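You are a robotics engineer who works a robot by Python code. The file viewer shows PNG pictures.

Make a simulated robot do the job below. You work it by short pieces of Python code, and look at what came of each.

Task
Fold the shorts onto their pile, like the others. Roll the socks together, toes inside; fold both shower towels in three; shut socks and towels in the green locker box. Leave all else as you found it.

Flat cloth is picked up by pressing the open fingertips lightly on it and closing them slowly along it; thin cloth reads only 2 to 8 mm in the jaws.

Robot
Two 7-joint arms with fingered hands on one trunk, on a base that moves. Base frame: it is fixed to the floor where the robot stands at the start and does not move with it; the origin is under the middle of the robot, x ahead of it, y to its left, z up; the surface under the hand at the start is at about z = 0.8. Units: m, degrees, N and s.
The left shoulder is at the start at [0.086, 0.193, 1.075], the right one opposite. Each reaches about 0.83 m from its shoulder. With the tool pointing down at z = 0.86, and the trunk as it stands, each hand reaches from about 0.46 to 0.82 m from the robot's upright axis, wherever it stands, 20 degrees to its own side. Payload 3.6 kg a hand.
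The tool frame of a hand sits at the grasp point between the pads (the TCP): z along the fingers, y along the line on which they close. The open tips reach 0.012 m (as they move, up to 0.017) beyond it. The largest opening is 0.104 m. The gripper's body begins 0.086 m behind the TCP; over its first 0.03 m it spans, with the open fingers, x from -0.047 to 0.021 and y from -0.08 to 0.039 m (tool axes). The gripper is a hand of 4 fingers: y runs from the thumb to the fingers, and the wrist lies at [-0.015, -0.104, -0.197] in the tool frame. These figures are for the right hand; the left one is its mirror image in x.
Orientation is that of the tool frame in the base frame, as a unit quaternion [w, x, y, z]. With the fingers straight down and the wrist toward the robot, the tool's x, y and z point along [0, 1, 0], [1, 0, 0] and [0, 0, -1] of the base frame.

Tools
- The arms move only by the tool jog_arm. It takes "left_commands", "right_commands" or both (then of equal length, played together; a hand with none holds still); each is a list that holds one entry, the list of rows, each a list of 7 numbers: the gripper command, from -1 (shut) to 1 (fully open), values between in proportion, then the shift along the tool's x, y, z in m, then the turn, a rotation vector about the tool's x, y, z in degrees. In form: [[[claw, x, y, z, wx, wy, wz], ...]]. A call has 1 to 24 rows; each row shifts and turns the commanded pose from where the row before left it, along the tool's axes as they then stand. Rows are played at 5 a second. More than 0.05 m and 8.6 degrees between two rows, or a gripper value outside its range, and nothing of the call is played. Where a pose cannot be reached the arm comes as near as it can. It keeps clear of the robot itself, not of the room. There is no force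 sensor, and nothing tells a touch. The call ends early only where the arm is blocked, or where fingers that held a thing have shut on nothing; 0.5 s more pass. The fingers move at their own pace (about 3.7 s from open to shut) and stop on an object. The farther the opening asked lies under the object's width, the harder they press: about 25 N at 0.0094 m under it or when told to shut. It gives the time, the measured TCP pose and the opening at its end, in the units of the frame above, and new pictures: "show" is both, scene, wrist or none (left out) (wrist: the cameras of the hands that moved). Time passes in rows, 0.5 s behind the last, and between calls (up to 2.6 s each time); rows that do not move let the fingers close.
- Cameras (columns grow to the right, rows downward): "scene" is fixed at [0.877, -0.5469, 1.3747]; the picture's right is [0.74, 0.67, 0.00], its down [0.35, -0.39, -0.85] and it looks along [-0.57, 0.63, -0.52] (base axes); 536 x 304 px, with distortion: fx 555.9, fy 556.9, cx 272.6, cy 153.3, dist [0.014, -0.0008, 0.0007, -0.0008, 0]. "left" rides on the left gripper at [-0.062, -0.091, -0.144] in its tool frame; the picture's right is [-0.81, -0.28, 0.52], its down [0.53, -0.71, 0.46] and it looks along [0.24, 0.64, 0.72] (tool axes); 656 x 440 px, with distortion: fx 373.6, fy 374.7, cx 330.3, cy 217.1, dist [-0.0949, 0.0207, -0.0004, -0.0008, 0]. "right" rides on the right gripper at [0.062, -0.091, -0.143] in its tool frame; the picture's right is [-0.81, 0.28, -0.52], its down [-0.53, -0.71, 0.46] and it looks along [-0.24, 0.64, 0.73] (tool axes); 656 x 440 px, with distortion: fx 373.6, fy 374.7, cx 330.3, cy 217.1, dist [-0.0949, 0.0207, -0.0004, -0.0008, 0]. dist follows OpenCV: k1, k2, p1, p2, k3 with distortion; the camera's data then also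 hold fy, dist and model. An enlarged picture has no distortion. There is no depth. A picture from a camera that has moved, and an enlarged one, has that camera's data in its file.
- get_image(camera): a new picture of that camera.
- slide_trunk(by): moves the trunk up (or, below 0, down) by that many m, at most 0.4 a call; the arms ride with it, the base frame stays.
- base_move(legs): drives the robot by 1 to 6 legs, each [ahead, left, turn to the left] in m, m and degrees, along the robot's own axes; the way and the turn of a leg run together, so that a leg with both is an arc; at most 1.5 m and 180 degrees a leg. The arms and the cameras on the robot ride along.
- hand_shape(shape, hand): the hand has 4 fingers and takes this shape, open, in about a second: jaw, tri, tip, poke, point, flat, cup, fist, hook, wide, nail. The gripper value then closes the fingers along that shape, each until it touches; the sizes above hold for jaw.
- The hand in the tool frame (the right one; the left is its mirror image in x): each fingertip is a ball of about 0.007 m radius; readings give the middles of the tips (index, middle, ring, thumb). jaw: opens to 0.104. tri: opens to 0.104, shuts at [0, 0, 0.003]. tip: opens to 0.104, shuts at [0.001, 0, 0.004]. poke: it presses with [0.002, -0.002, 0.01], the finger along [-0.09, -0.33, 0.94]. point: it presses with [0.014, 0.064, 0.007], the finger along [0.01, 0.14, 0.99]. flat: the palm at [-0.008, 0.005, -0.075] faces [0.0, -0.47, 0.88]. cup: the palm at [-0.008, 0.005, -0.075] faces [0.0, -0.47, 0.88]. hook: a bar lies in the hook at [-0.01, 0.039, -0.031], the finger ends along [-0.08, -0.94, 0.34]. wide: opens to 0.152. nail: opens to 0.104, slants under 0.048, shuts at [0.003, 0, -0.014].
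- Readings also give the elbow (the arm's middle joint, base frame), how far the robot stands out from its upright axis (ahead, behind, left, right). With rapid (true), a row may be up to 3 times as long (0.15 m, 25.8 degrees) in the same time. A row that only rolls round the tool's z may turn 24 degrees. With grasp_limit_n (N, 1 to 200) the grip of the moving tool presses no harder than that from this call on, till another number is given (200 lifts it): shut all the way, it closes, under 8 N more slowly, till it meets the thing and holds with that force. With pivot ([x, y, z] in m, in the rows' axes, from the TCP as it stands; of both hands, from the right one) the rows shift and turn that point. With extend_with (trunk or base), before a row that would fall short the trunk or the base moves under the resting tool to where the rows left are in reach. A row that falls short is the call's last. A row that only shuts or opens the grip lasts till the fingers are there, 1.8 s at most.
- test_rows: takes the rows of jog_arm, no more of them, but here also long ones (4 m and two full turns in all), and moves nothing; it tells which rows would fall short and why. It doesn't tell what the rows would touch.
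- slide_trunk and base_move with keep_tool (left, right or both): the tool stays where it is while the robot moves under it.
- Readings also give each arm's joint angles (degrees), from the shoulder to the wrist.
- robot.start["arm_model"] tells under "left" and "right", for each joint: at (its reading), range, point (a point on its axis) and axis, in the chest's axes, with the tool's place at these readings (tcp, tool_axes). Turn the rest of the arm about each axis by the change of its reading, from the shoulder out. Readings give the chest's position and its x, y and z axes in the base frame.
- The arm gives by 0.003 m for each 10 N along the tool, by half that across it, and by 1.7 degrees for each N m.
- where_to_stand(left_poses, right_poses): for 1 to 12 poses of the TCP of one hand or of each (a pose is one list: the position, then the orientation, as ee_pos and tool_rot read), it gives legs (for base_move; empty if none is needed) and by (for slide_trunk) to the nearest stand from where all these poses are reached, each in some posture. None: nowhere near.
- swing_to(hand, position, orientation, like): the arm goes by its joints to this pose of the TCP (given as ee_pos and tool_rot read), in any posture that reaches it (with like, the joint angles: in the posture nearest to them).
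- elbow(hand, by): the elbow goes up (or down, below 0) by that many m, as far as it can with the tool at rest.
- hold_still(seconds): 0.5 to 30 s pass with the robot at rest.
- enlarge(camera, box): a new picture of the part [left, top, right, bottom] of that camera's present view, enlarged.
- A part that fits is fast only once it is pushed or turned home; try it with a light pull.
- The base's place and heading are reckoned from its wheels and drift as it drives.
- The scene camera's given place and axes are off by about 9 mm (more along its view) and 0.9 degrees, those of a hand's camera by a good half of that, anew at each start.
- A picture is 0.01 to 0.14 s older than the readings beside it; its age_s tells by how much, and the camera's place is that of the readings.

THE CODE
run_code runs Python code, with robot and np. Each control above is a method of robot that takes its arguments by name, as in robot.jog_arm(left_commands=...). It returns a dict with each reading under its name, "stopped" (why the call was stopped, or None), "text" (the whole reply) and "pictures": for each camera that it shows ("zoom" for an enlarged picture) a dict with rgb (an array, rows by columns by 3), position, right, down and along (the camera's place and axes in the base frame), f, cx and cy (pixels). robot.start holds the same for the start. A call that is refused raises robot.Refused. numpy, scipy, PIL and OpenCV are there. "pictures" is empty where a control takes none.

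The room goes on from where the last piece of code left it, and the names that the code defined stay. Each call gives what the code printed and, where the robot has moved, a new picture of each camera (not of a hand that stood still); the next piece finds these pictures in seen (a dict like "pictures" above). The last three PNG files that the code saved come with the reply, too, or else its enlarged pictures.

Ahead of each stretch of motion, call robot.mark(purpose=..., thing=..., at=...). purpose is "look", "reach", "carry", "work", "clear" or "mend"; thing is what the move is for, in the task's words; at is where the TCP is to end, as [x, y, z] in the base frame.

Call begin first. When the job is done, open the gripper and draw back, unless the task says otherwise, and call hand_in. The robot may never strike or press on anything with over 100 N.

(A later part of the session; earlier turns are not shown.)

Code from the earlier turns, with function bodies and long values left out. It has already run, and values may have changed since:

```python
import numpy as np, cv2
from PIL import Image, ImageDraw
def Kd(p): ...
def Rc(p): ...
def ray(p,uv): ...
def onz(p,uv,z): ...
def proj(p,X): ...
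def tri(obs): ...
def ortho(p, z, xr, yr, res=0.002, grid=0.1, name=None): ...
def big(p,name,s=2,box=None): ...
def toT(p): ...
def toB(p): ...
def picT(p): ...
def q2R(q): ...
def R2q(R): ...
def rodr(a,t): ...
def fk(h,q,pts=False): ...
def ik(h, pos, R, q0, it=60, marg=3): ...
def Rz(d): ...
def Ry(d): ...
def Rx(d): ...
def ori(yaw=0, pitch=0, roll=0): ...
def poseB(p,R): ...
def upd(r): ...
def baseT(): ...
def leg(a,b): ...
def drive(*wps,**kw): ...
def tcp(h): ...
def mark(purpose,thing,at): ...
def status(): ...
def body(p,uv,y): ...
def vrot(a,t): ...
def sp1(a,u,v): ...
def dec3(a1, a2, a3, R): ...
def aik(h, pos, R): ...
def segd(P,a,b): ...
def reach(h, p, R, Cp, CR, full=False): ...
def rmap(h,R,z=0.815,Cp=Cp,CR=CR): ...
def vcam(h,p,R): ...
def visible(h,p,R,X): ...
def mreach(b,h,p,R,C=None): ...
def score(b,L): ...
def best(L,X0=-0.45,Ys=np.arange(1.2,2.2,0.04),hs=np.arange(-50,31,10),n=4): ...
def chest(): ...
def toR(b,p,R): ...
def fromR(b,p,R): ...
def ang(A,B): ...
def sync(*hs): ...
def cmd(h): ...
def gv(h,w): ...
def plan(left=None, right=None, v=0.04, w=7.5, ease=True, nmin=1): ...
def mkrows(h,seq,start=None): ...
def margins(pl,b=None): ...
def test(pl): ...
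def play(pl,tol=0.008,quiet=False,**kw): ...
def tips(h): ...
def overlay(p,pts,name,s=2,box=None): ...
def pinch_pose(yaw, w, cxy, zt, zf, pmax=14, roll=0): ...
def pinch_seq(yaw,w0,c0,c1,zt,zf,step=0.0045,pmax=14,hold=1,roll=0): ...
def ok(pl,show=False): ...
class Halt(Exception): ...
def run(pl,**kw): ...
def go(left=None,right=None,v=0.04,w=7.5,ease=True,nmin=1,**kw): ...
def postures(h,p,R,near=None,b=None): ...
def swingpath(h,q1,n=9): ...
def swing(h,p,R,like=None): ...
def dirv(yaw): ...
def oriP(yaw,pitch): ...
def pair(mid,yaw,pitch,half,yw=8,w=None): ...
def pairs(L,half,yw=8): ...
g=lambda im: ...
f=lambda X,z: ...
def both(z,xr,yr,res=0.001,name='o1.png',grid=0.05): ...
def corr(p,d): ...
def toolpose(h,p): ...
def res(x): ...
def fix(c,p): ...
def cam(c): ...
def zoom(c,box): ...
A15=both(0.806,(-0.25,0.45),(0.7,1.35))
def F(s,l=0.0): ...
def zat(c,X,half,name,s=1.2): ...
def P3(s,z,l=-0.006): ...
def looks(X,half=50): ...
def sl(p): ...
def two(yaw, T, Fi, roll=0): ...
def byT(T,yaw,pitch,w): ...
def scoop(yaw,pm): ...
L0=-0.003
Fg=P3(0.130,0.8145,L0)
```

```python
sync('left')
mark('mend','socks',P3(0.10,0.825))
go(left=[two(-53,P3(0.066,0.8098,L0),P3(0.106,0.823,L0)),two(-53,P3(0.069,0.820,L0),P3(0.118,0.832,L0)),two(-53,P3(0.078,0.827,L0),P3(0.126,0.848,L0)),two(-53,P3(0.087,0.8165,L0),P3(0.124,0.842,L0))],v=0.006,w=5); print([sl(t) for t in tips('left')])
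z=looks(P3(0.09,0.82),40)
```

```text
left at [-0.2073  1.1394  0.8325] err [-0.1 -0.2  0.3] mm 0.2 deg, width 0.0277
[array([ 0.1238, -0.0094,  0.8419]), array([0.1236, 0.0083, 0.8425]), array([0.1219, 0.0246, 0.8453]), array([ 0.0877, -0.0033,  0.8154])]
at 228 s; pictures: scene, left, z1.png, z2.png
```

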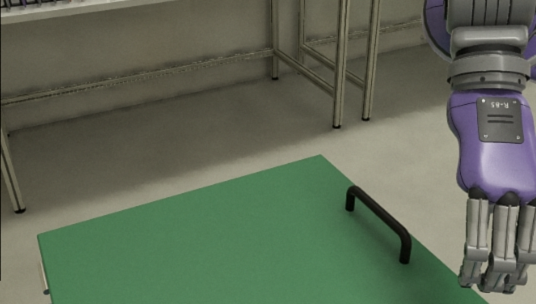

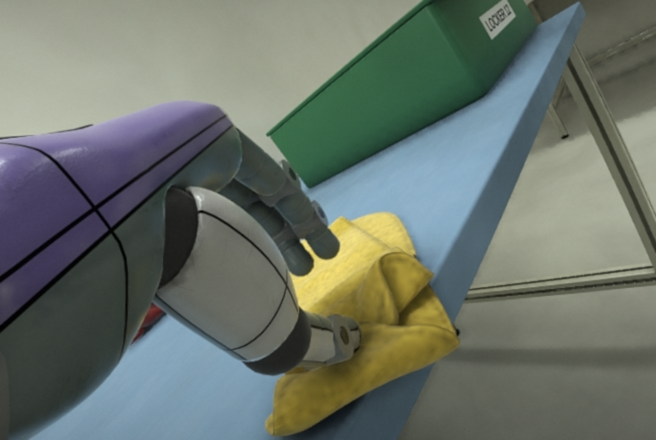

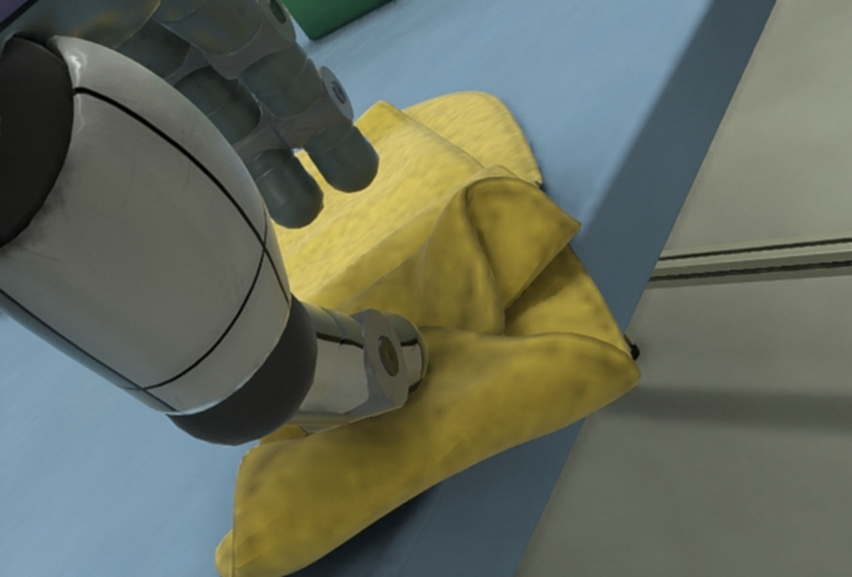

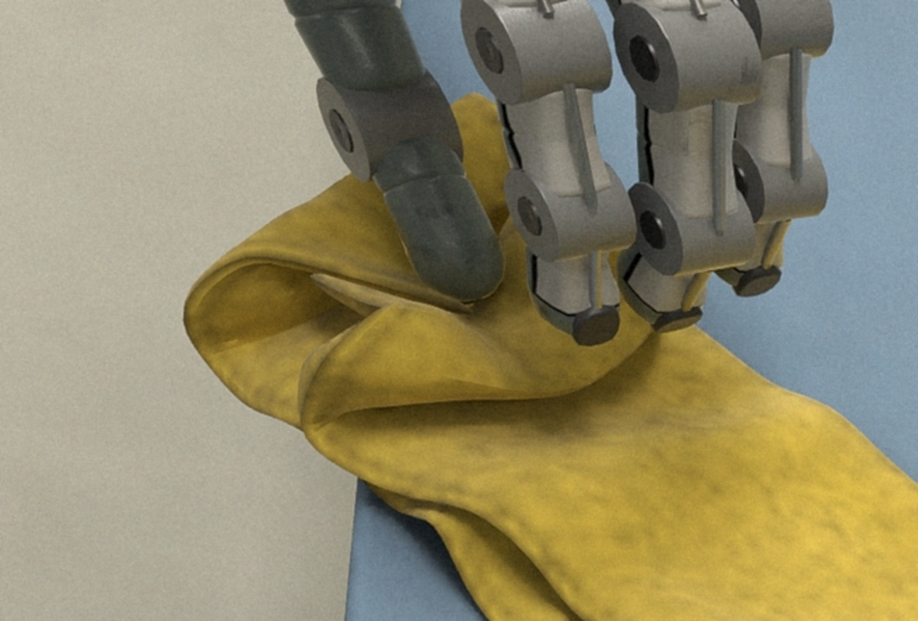

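```python
status()
print(tips('left'))
import inspect
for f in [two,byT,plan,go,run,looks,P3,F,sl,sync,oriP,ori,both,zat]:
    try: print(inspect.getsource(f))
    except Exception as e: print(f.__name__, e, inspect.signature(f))
looks(P3(0.1,0.815,L0),0.09)
```

```text
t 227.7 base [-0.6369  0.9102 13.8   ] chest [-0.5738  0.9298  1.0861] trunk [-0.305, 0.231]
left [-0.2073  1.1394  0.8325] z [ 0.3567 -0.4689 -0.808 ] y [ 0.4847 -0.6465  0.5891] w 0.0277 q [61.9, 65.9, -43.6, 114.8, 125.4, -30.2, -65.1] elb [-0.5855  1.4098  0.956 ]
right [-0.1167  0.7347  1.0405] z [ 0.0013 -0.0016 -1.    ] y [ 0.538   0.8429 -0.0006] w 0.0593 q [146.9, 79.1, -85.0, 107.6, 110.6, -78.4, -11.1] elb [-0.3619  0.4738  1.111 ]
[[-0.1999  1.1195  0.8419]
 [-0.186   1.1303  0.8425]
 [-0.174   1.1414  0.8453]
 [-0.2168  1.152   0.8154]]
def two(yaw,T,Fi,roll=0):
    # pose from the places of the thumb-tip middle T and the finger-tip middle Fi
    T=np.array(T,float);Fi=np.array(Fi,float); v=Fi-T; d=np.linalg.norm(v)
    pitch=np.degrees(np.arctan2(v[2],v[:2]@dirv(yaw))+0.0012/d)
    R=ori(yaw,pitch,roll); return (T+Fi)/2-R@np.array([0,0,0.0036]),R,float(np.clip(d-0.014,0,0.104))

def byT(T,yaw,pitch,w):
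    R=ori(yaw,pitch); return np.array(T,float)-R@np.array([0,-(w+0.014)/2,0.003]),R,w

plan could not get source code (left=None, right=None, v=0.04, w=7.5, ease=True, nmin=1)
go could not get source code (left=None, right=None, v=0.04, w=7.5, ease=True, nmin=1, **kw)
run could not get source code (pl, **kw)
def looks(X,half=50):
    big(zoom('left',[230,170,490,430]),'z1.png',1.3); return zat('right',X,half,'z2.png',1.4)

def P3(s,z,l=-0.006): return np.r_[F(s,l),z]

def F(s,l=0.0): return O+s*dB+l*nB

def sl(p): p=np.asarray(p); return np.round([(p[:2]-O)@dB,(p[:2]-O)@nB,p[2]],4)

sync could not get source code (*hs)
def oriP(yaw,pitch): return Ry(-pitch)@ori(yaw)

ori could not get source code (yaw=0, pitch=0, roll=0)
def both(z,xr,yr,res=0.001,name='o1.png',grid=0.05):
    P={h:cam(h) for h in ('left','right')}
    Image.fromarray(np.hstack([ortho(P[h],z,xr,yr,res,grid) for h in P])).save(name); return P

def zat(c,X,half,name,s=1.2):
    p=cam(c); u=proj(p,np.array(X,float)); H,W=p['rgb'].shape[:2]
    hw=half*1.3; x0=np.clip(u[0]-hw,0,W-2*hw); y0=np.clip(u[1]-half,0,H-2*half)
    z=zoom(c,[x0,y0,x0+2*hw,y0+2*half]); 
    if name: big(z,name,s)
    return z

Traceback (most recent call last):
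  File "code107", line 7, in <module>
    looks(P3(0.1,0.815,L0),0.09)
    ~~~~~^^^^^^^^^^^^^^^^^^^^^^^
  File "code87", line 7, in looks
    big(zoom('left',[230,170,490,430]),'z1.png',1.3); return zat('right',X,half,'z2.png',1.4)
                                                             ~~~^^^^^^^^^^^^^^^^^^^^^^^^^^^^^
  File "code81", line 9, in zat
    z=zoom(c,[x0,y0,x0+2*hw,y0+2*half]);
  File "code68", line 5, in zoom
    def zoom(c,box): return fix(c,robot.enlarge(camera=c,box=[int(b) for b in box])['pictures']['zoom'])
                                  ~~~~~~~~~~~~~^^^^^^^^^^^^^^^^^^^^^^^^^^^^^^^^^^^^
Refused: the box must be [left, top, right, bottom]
at 228 s; pictures: z1.png
```

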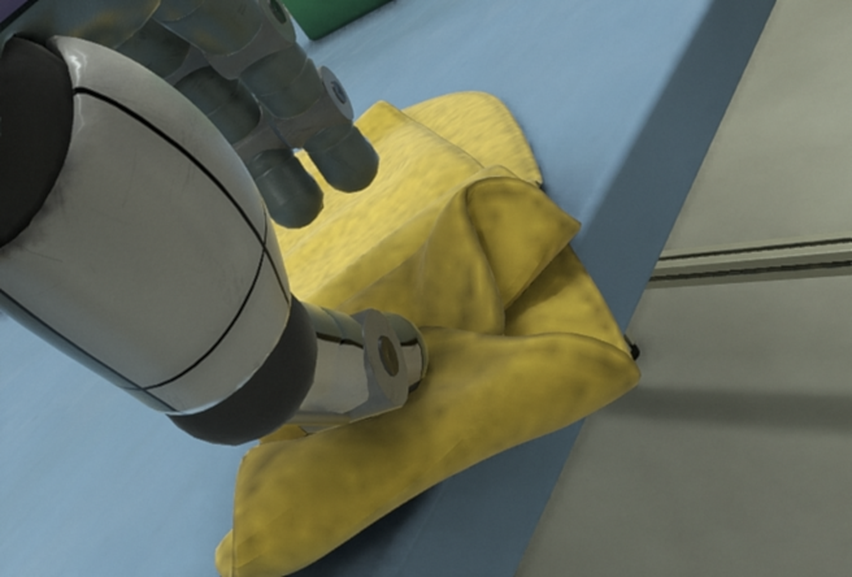

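```python
big(cam('left'),'a.png',1.5); big(cam('right'),'b.png',1.5)
zat('right',P3(0.1,0.815,L0),50,'z2.png',1.4);
```

```text
at 228 s; pictures: a.png, b.png, z2.png
```

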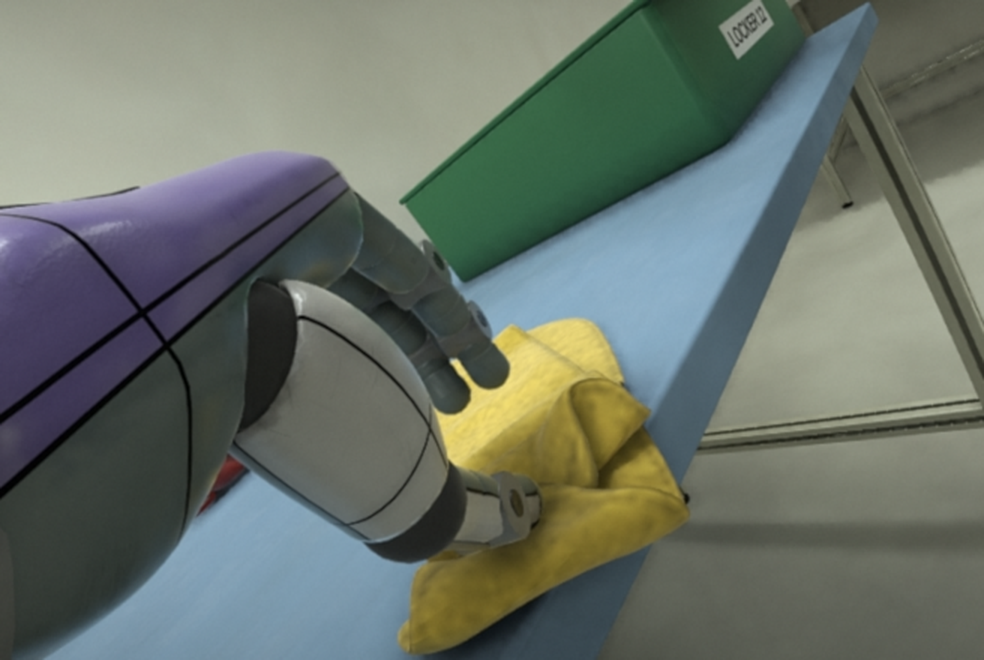

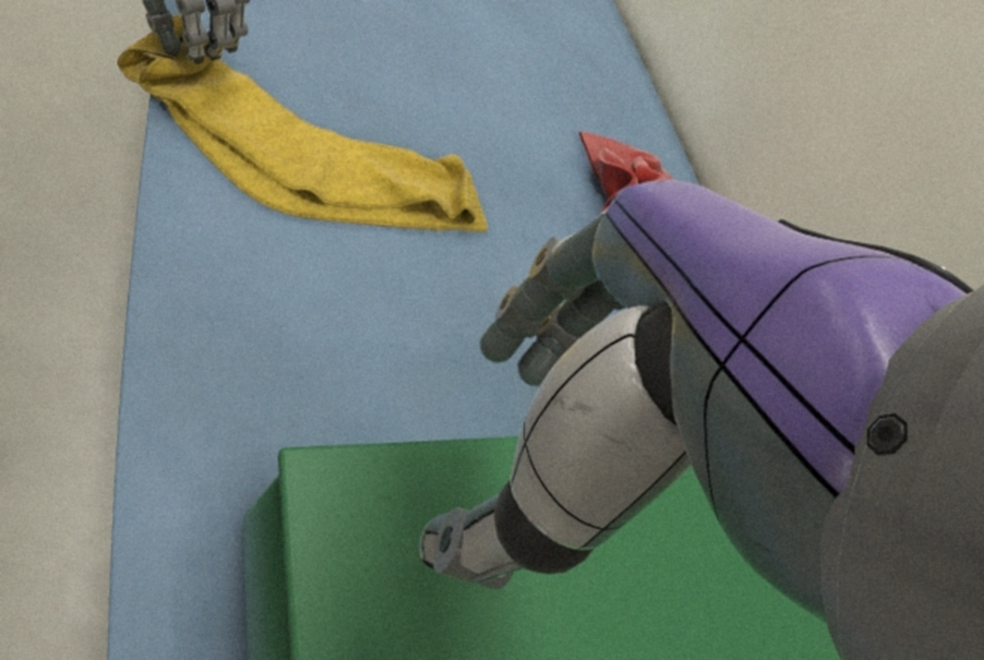

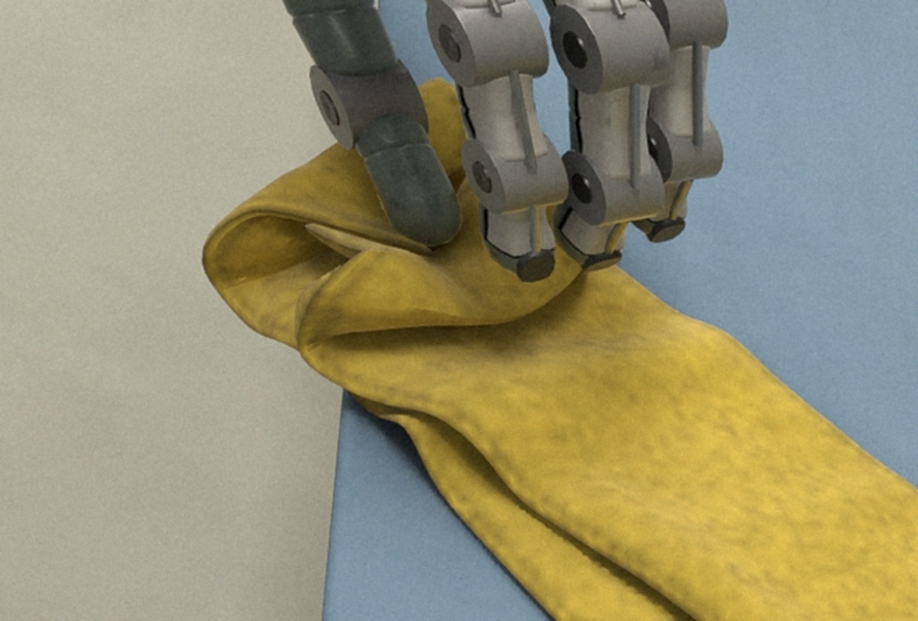

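```python
pl_=zoom('left',[230,170,490,430]); pr_=zat('right',P3(0.09,0.815,L0),40,None)
print(pl_['rgb'].shape,pr_['rgb'].shape)
from PIL import ImageDraw
def grid_on(p,name,s,z=0.8035,ss=np.arange(0.04,0.17,0.02),ls=(-0.045,0,0.045)):
    im=Image.fromarray(p['rgb']).resize((int(p['rgb'].shape[1]*s),int(p['rgb'].shape[0]*s)),Image.LANCZOS); d=ImageDraw.Draw(im)
    for a in ss:
        pts=[tuple(proj(p,P3(a,z,l))*s) for l in ls]; d.line(pts,fill=(255,0,0),width=1); d.text(pts[0],'%.2f'%a,fill=(0,0,0))
    for l in ls:
        pts=[tuple(proj(p,P3(a,z,l))*s) for a in ss]; d.line(pts,fill=(0,0,255),width=1)
    im.save(name)
grid_on(pl_,'z1.png',1.5); grid_on(pr_,'z2.png',1.5)
print(sl(pl_['position']),sl(pr_['position']))
```

```text
(444, 656, 3) (444, 656, 3)
[-0.0519 -0.0658  0.8912] [ 0.458  -0.2851  1.1928]
at 228 s; pictures: z1.png, z2.png
```

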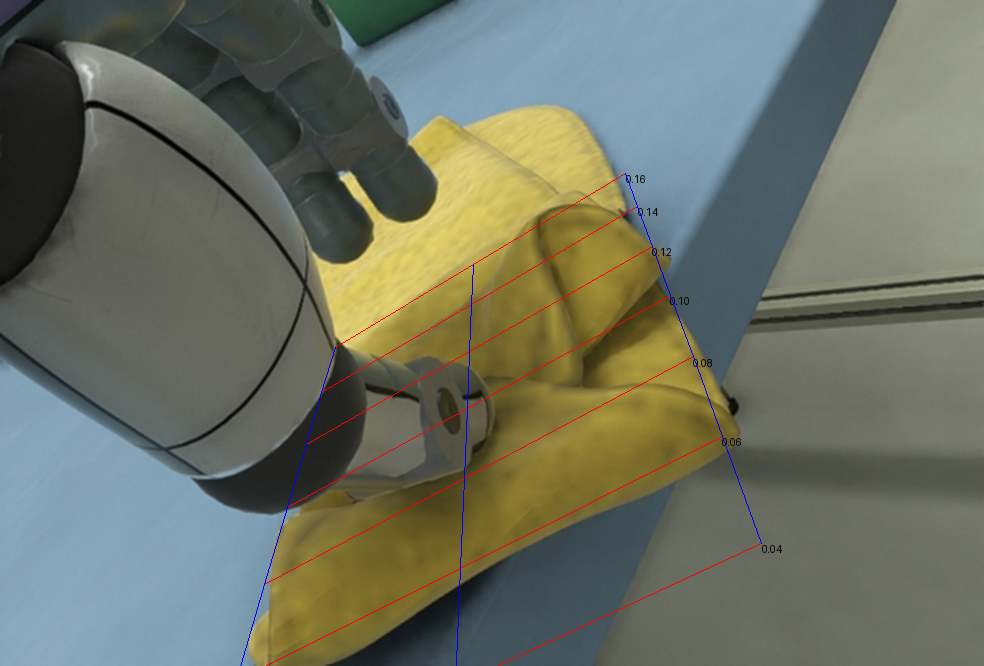

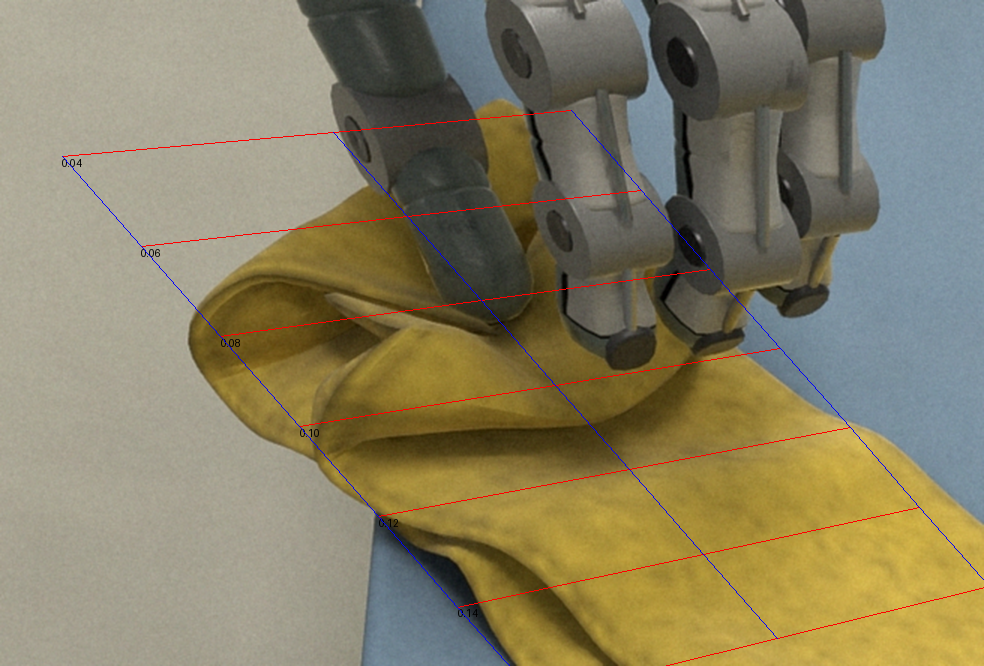

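```python
def T2(a,b,s=1.5): 
    r=tri([(pl_,np.array(a)/s),(pr_,np.array(b)/s)]); return r
for n,a,b in [('loop right',(738,428),(190,335)),('loop left',(255,655),(495,100)),('lump rt fold',(668,262),(318,455)),('lump top',(545,215),(410,330)),('tongue',(582,380),(328,295))]:
    r=T2(a,b); print(n,r, sl(r[0] if isinstance(r,tuple) else r))
for z in (0.807,0.812,0.817): print(z,sl(onz(pl_,np.array((460,585))/1.5,z)))
```

```text
loop right (array([-0.2602,  1.1402,  0.7953]), [0.0007393628808078792, 0.0007393628808081048]) [ 0.071  -0.0451  0.7953]
loop left (array([-0.2184,  1.2017,  0.8151]), [0.0016347233174815337, 0.001634723317481428]) [0.0471 0.0253 0.8151]
lump rt fold (array([-0.2398,  1.1096,  0.8054]), [5.583575722941405e-05, 5.583575722962667e-05]) [ 0.1078 -0.0472  0.8054]
lump top (array([-0.2289,  1.1188,  0.827 ]), [0.0007883584984526735, 0.0007883584984528227]) [ 0.107  -0.0328  0.827 ]
tongue (array([-0.2407,  1.1433,  0.8093]), [0.00010408832095524525, 0.00010408832095522024]) [ 0.0802 -0.0276  0.8093]
0.807 [ 0.0524 -0.0027  0.807 ]
0.812 [ 0.0462 -0.0065  0.812 ]
0.817 [ 0.04   -0.0102  0.817 ]
at 228 s; pictures: none, as the robot has not moved
```

```python
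sync('left','right')
print(sl(tips('left')[3]),sl(tips('left')[0]))
mark('work','socks',P3(0.097,0.812,L0))
Y=-53
seq=[two(Y,P3(0.088,0.8135,L0),P3(0.128,0.824,L0)),
     two(Y,P3(0.088,0.8125,L0),P3(0.129,0.8115,L0)),
     two(Y,P3(0.077,0.8110,L0),P3(0.129,0.8110,L0)),
     two(Y,P3(0.067,0.8090,L0),P3(0.129,0.8110,L0))]
pl=plan(left=seq,v=0.012,w=7)
ok(pl,True)
run(pl)
print([sl(t) for t in tips('left')])
looks(P3(0.09,0.815,L0),40);
```

```text
[ 0.0877 -0.0033  0.8154] [ 0.1238 -0.0094  0.8419]
left 10 rows, margins [28, 27, 26, 26, 27, 28, 28, 27, 27, 27]
left at [-0.2108  1.1438  0.8144] err [-0.3 -0.3  0.8] mm 0.4 deg, width 0.0511
[array([ 0.1304, -0.0099,  0.8122]), array([0.1314, 0.0073, 0.8121]), array([0.1288, 0.0244, 0.816 ]), array([ 0.0643, -0.0047,  0.8094])]
at 230 s; pictures: scene, left, z1.png, z2.png
```

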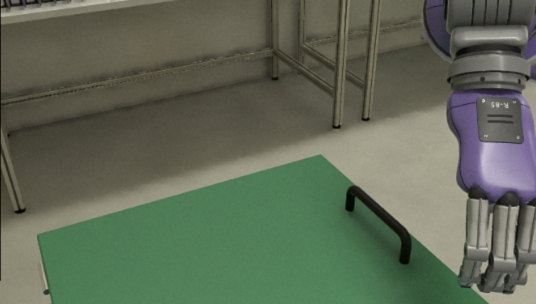

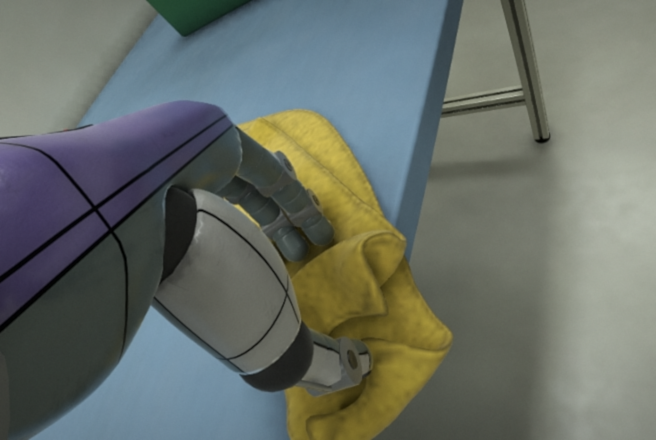

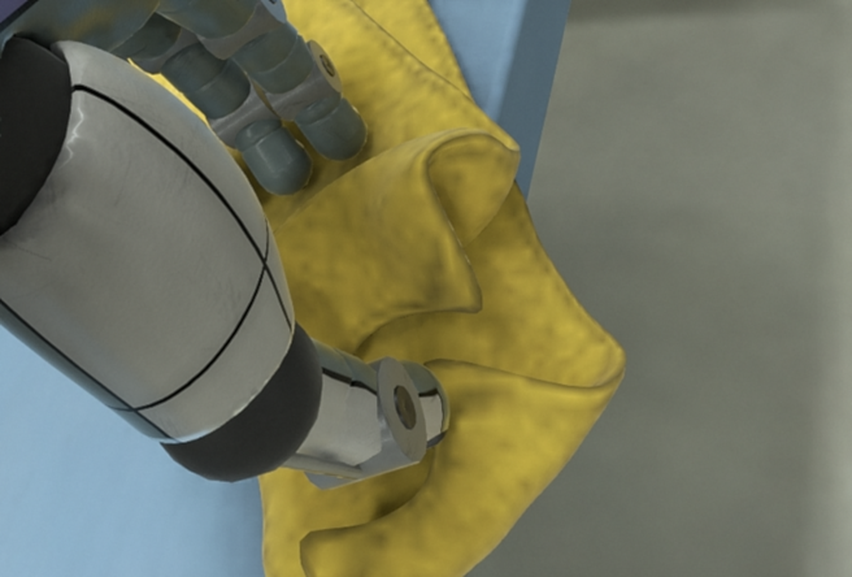

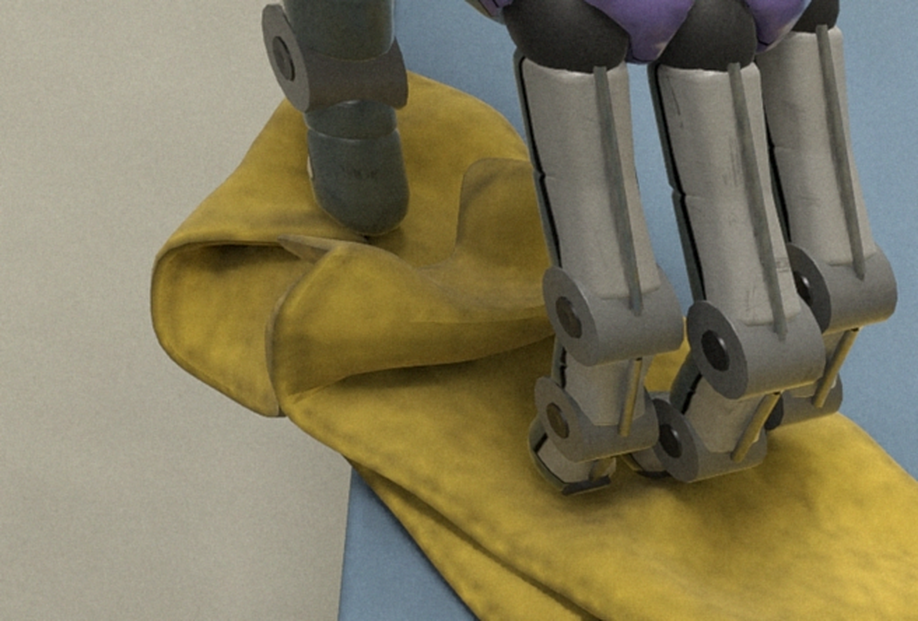

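```python
pl_=zoom('left',[230,170,490,430]); pr_=zat('right',P3(0.09,0.815,L0),40,None)
for n,a,b in [('loop right',(625,362),(152,290)),('lump rt fold',(518,150),(290,412)),('tongue',(478,308),(280,238)),('lump top',(432,160),(340,245))]:
    r=tri([(pl_,np.array(a)/1.3),(pr_,np.array(b)/1.4)]); print(n,sl(r[0]),r[1])
p=zoom('left',[250,250,480,440])
grid_on(p,'z1.png',1.5,ss=np.arange(0.02,0.15,0.02))
grid_on(pr_,'z2.png',1.5,ss=np.arange(0.02,0.15,0.02))
```

```text
loop right [ 0.0578 -0.0418  0.7878] [0.0010232737240087916, 0.001023273724008761]
lump rt fold [ 0.1028 -0.0454  0.803 ] [0.00015858738877436165, 0.00015858738877441882]
tongue [ 0.0712 -0.0259  0.8092] [0.0005519103826730026, 0.0005519103826730605]
lump top [ 0.0939 -0.0324  0.8284] [0.0011206428460383267, 0.0011206428460383343]
at 230 s; pictures: z1.png, z2.png
```

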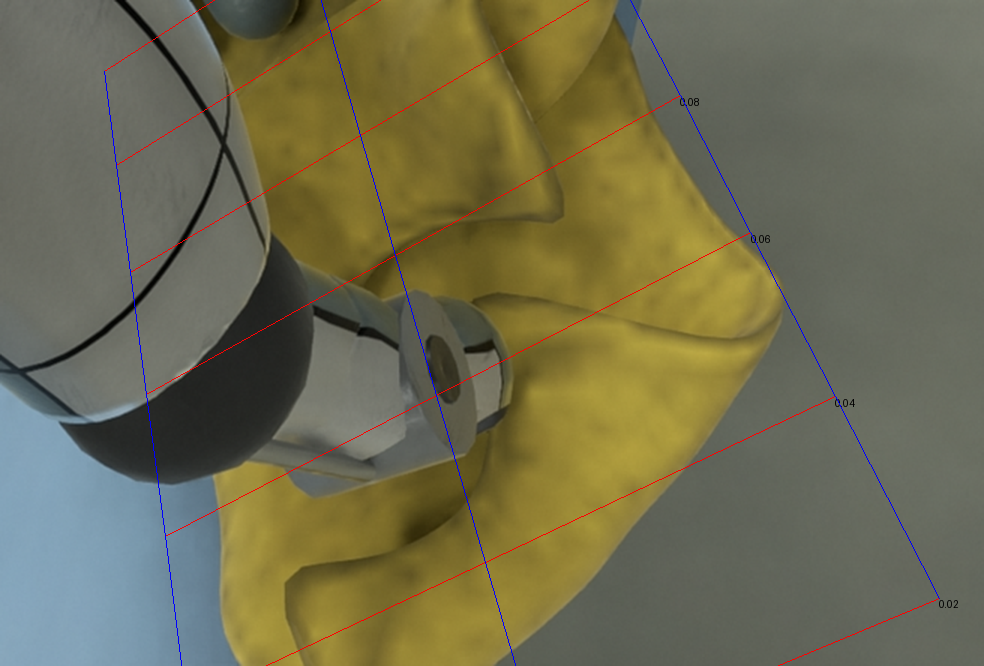

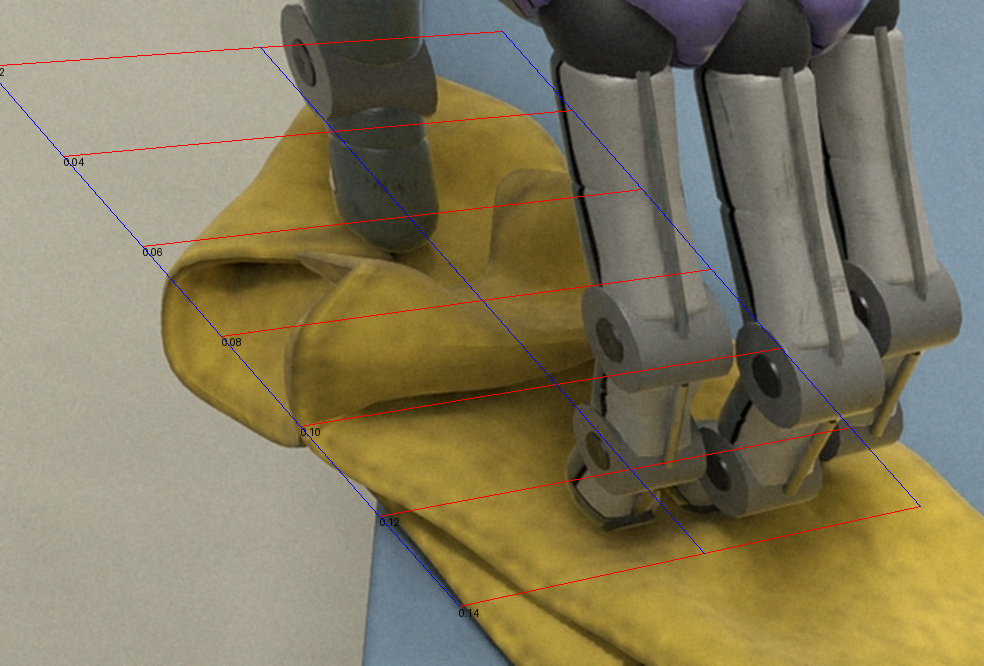

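```python
sync('left')
mark('work','socks',P3(0.137,0.812,L0))
seq=[two(Y,P3(0.075,0.8090,L0),P3(0.137,0.8108,L0)),
     two(Y,P3(0.105,0.8095,L0),P3(0.167,0.8108,L0))]
pl=plan(left=seq,v=0.01,w=7)
ok(pl,True)
run(pl)
print([sl(t) for t in tips('left')])
looks(P3(0.12,0.815,L0),55);
```

```text
left 5 rows, margins [27, 28, 29, 30, 30]
left at [-0.1879  1.1148  0.815 ] err [-0.3  1.1  1.3] mm 0.4 deg, width 0.046
[array([ 0.1666, -0.0088,  0.8123]), array([0.1665, 0.0074, 0.8115]), array([0.166 , 0.025 , 0.8162]), array([ 0.1044, -0.0012,  0.8107])]
at 232 s; pictures: scene, left, z1.png, z2.png
```

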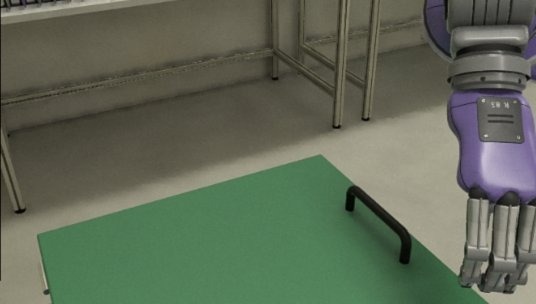

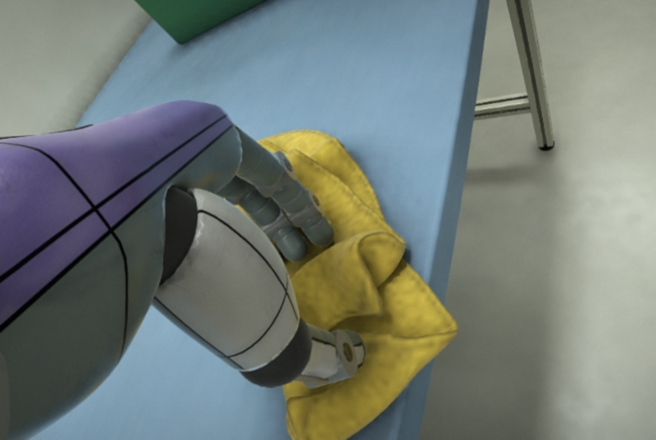

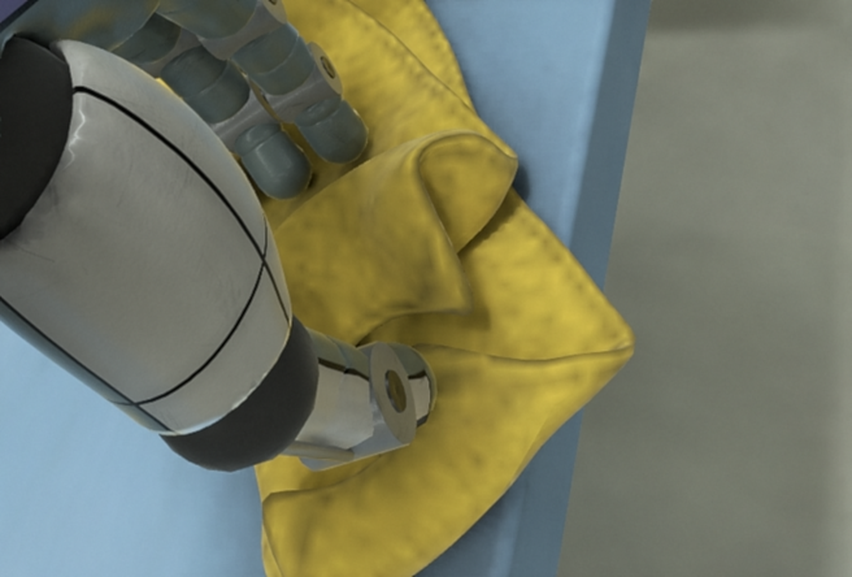

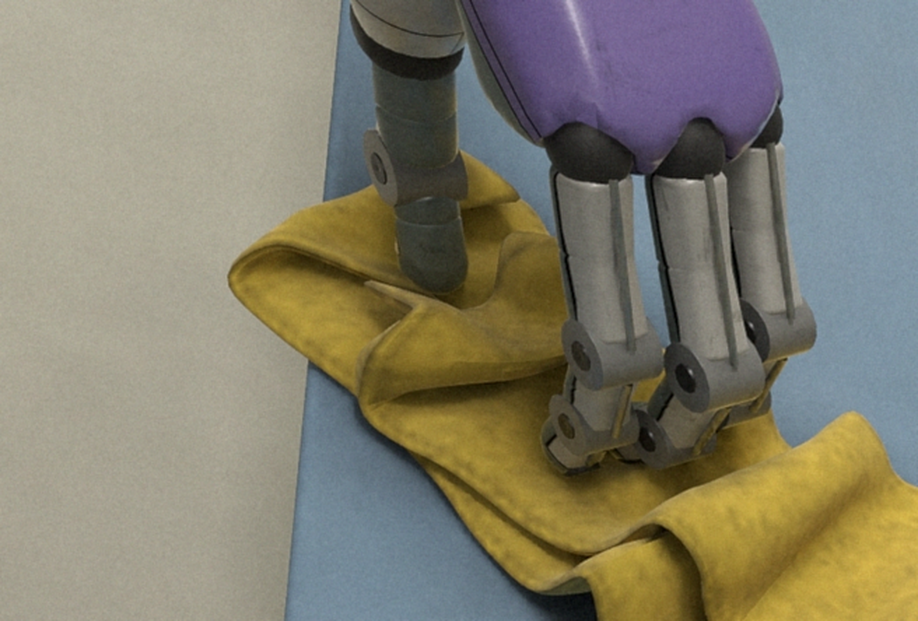

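```python
sync('left')
mark('reach','socks',P3(0.135,0.83,L0))
seq=[two(Y,P3(0.106,0.840,L0),P3(0.167,0.8112,L0))]
pl=plan(left=seq,v=0.02,w=8)
ok(pl,True)
run(pl)
print([sl(t) for t in tips('left')])
looks(P3(0.10,0.815,L0),55);
```

```text
left 5 rows, margins [31, 33, 36, 39, 41]
left at [-0.1854  1.1107  0.8287] err [ 0.9 -1.3 -0.2] mm 0.7 deg, width 0.053
[array([ 0.1688, -0.0079,  0.8111]), array([0.1692, 0.0083, 0.8112]), array([0.1713, 0.0245, 0.8154]), array([ 0.1073, -0.0029,  0.8393])]
at 234 s; pictures: scene, left, z1.png, z2.png
```

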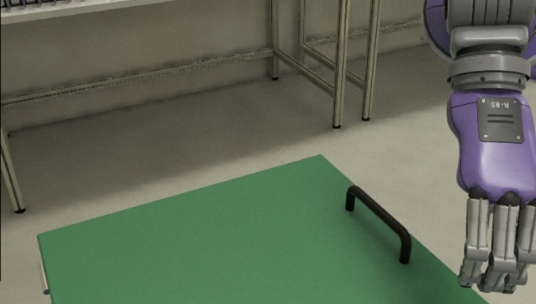

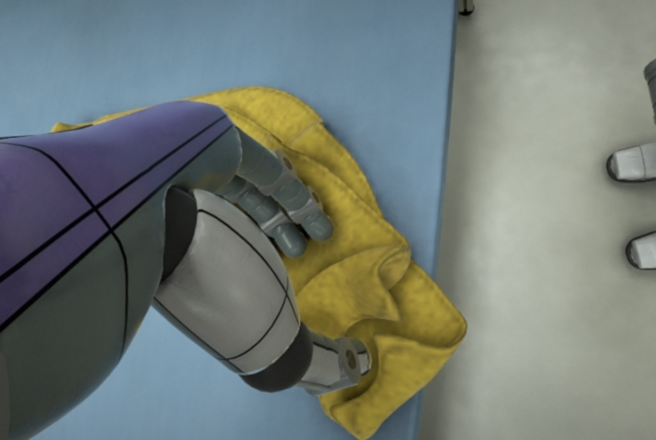

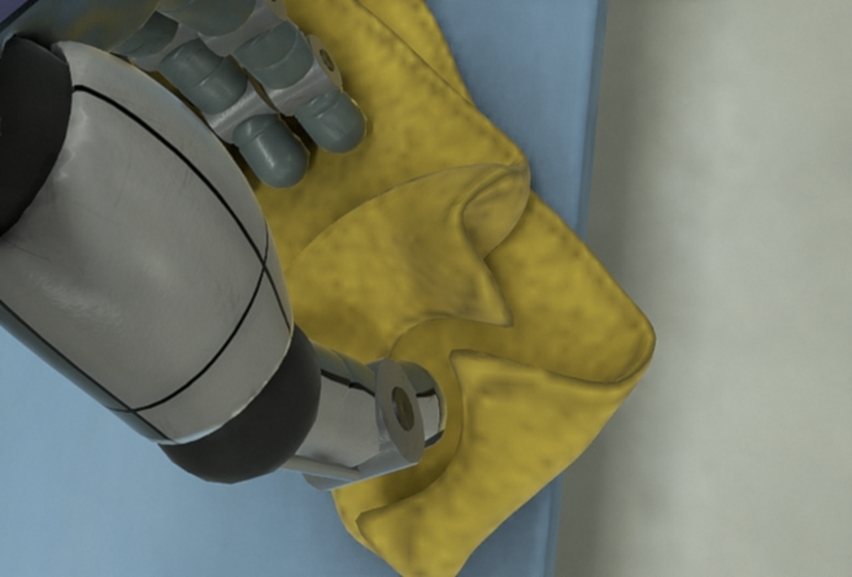

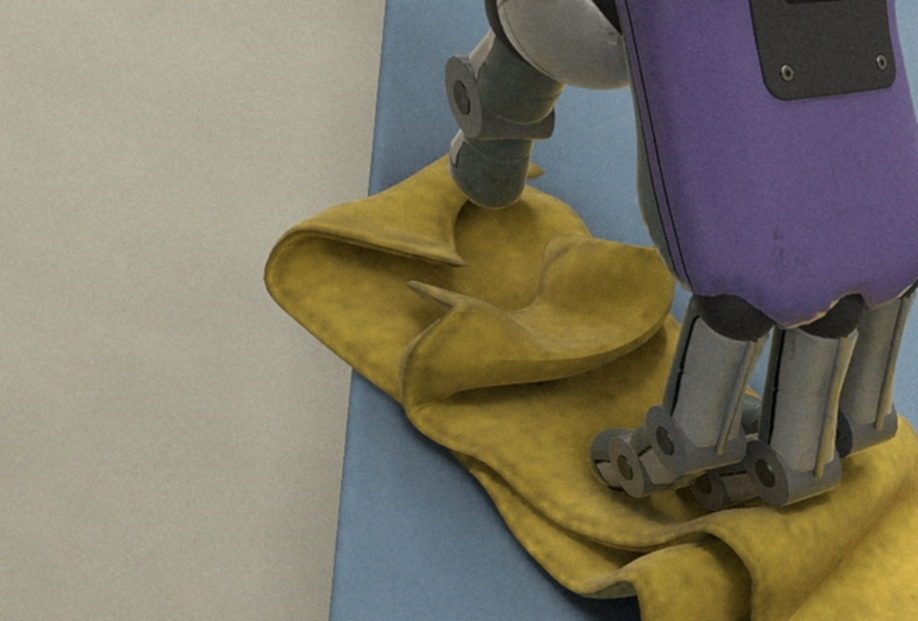

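```python
names=[]
for k,v in list(globals().items()):
    if isinstance(v,dict) and 'rgb' in v: names.append((k,v['rgb'].shape,np.round(v['position'],2).tolist()))
    elif isinstance(v,dict):
        for k2,v2 in v.items():
            if isinstance(v2,dict) and 'rgb' in v2: names.append((k+'.'+str(k2),v2['rgb'].shape,np.round(v2['position'],2).tolist()))
for n in names: print(n)
import os,glob
print(sorted(glob.glob('*.png')))
```

```text
('seen.scene', (304, 536, 3), [0.88, -0.55, 1.37])
('seen.right', (440, 656, 3), [0.72, -0.03, 1.18])
('seen.left', (440, 656, 3), [1.11, -0.14, 1.0])
('v', (440, 656, 3), [0.44, -0.04, 1.25])
('S0.scene', (304, 536, 3), [0.88, -0.55, 1.37])
('S0.right', (440, 656, 3), [0.34, -0.33, 1.21])
('S0.left', (440, 656, 3), [0.44, -0.04, 1.25])
('zl', (444, 656, 3), [0.44, -0.04, 1.25])
('zr', (444, 656, 3), [0.34, -0.33, 1.21])
('zs', (306, 536, 3), [0.88, -0.55, 1.37])
('P.scene', (304, 536, 3), [0.21, 1.01, 1.37])
('P.right', (440, 656, 3), [0.19, 0.43, 1.21])
('P.left', (440, 656, 3), [-0.12, 0.43, 1.25])
('p', (444, 656, 3), [-0.32, 1.18, 0.95])
('q', (440, 656, 3), [-0.29, 1.68, 1.24])
('A1.scene', (304, 536, 3), [0.21, 1.01, 1.37])
('A1.right', (440, 656, 3), [-0.35, 0.32, 1.21])
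('A1.left', (440, 656, 3), [-0.59, 0.51, 1.25])
('z1', (306, 536, 3), [0.21, 1.01, 1.37])
('z2', (444, 656, 3), [-0.35, 0.32, 1.21])
('z3', (444, 656, 3), [-0.59, 0.51, 1.25])
('A2.scene', (304, 536, 3), [0.21, 1.01, 1.37])
('A2.right', (440, 656, 3), [-0.16, 1.51, 1.21])
('A2.left', (440, 656, 3), [-0.29, 1.8, 1.25])
('zp1', (444, 656, 3), [-0.29, 1.8, 1.25])
('zp2', (444, 656, 3), [-0.16, 1.51, 1.21])
('zp3', (444, 656, 3), [-0.29, 1.8, 1.25])
('zt', (444, 656, 3), [-0.29, 1.8, 1.25])
('pl_', (444, 656, 3), [-0.32, 1.18, 0.95])
('pr_', (444, 656, 3), [-0.22, 0.69, 1.19])
('A3.scene', (304, 536, 3), [0.21, 1.01, 1.37])
('A3.right', (440, 656, 3), [0.03, 1.26, 1.21])
('A3.left', (440, 656, 3), [-0.06, 1.56, 1.25])
('A4.scene', (304, 536, 3), [0.21, 1.01, 1.37])
('A4.right', (440, 656, 3), [0.24, 1.32, 1.02])
('A4.left', (440, 656, 3), [-0.17, 1.38, 1.02])
('B.left', (440, 656, 3), [-0.18, 1.39, 0.96])
('B.right', (440, 656, 3), [0.24, 1.33, 0.96])
('A5.scene', (304, 536, 3), [0.21, 1.01, 1.37])
('A5.right', (440, 656, 3), [0.21, 1.7, 0.97])
('A5.left', (440, 656, 3), [-0.18, 2.0, 0.91])
('A6.scene', (304, 536, 3), [0.21, 1.01, 1.37])
('A6.right', (440, 656, 3), [0.19, 1.73, 1.05])
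('A6.left', (440, 656, 3), [-0.2, 2.07, 0.99])
('A7.scene', (304, 536, 3), [0.21, 1.01, 1.37])
('A7.right', (440, 656, 3), [0.13, 1.39, 1.05])
('A7.left', (440, 656, 3), [0.02, 1.89, 0.99])
('A8', (440, 656, 3), [0.2, 1.64, 1.08])
('A9.scene', (304, 536, 3), [0.21, 1.01, 1.37])
('A9.right', (440, 656, 3), [0.22, 1.65, 1.02])
('A9.left', (440, 656, 3), [0.22, 1.72, 1.02])
('B0.left', (440, 656, 3), [0.22, 1.72, 0.96])
('B0.right', (440, 656, 3), [0.23, 1.66, 0.96])
('A10.scene', (304, 536, 3), [0.21, 1.01, 1.37])
('A10.right', (440, 656, 3), [-0.18, 1.65, 1.09])
('A10.left', (440, 656, 3), [-0.17, 1.73, 1.1])
('A11.scene', (304, 536, 3), [0.21, 1.01, 1.37])
('A11.right', (440, 656, 3), [-0.23, 1.65, 1.13])
('A11.left', (440, 656, 3), [-0.23, 1.79, 1.13])
('A12.scene', (304, 536, 3), [0.21, 1.01, 1.37])
('A12.right', (440, 656, 3), [-0.29, 1.68, 1.24])
('A12.left', (440, 656, 3), [-0.29, 1.77, 1.24])
('A13.scene', (304, 536, 3), [0.21, 1.01, 1.37])
('A13.right', (440, 656, 3), [-0.21, 2.06, 1.24])
('A13.left', (440, 656, 3), [-0.21, 2.15, 1.24])
('A14.scene', (304, 536, 3), [0.21, 1.01, 1.37])
('A14.right', (440, 656, 3), [-0.18, 2.01, 1.17])
('A14.left', (440, 656, 3), [-0.19, 2.1, 1.17])
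('A15.left', (440, 656, 3), [-0.2, 1.06, 1.17])
('A15.right', (440, 656, 3), [-0.17, 0.97, 1.18])
('zlT', (444, 656, 3), [-0.12, 0.43, 1.25])
('zrT', (444, 656, 3), [0.19, 0.43, 1.21])
('A16.left', (440, 656, 3), [-0.25, 1.07, 1.01])
('A16.right', (440, 656, 3), [0.08, 0.92, 1.05])
('A17.left', (440, 656, 3), [-0.22, 1.03, 0.99])
('A17.right', (440, 656, 3), [0.03, 0.91, 1.0])
('A18.left', (440, 656, 3), [-0.23, 1.2, 0.96])
('A18.right', (440, 656, 3), [-0.0, 1.11, 0.98])
('A19.left', (440, 656, 3), [-0.25, 1.22, 1.02])
('A19.right', (440, 656, 3), [0.02, 1.12, 1.0])
('A20.left', (440, 656, 3), [-0.24, 1.21, 0.94])
('A20.right', (440, 656, 3), [-0.11, 0.7, 1.19])
('A21.left', (440, 656, 3), [-0.24, 1.21, 0.94])
('A21.right', (440, 656, 3), [0.01, 1.1, 1.04])
('zr_', (444, 656, 3), [-0.22, 0.69, 1.19])
('zl_', (444, 656, 3), [-0.36, 1.24, 0.92])
('A22.left', (440, 656, 3), [-0.17, 1.13, 1.05])
('A22.right', (440, 656, 3), [-0.12, 0.71, 1.19])
('A23.left', (440, 656, 3), [-0.37, 1.25, 0.99])
('A23.right', (440, 656, 3), [-0.12, 0.71, 1.19])
('A24.left', (440, 656, 3), [-0.43, 1.25, 0.99])
('A24.right', (440, 656, 3), [-0.22, 0.69, 1.19])
['a.png', 'b.png', 'left.png', 'o1.png', 'o2.png', 'o3.png', 'pre.png', 'right.png', 's_left.png', 's_right.png', 's_scene.png', 'z.png', 'z0.png', 'z1.png', 'z2.png', 'z3.png']
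at 234 s; pictures: none, as the robot has not moved
```

```python
big(A15['left'],'a.png',1.5); big(A15['right'],'b.png',1.5)
Image.fromarray(np.hstack([ortho(A15[h],0.804,(-0.3,0.3),(0.75,1.4),0.001,0.05) for h in ('left','right')])).save('o1.png')
```

```text
at 234 s; pictures: a.png, b.png, o1.png
```

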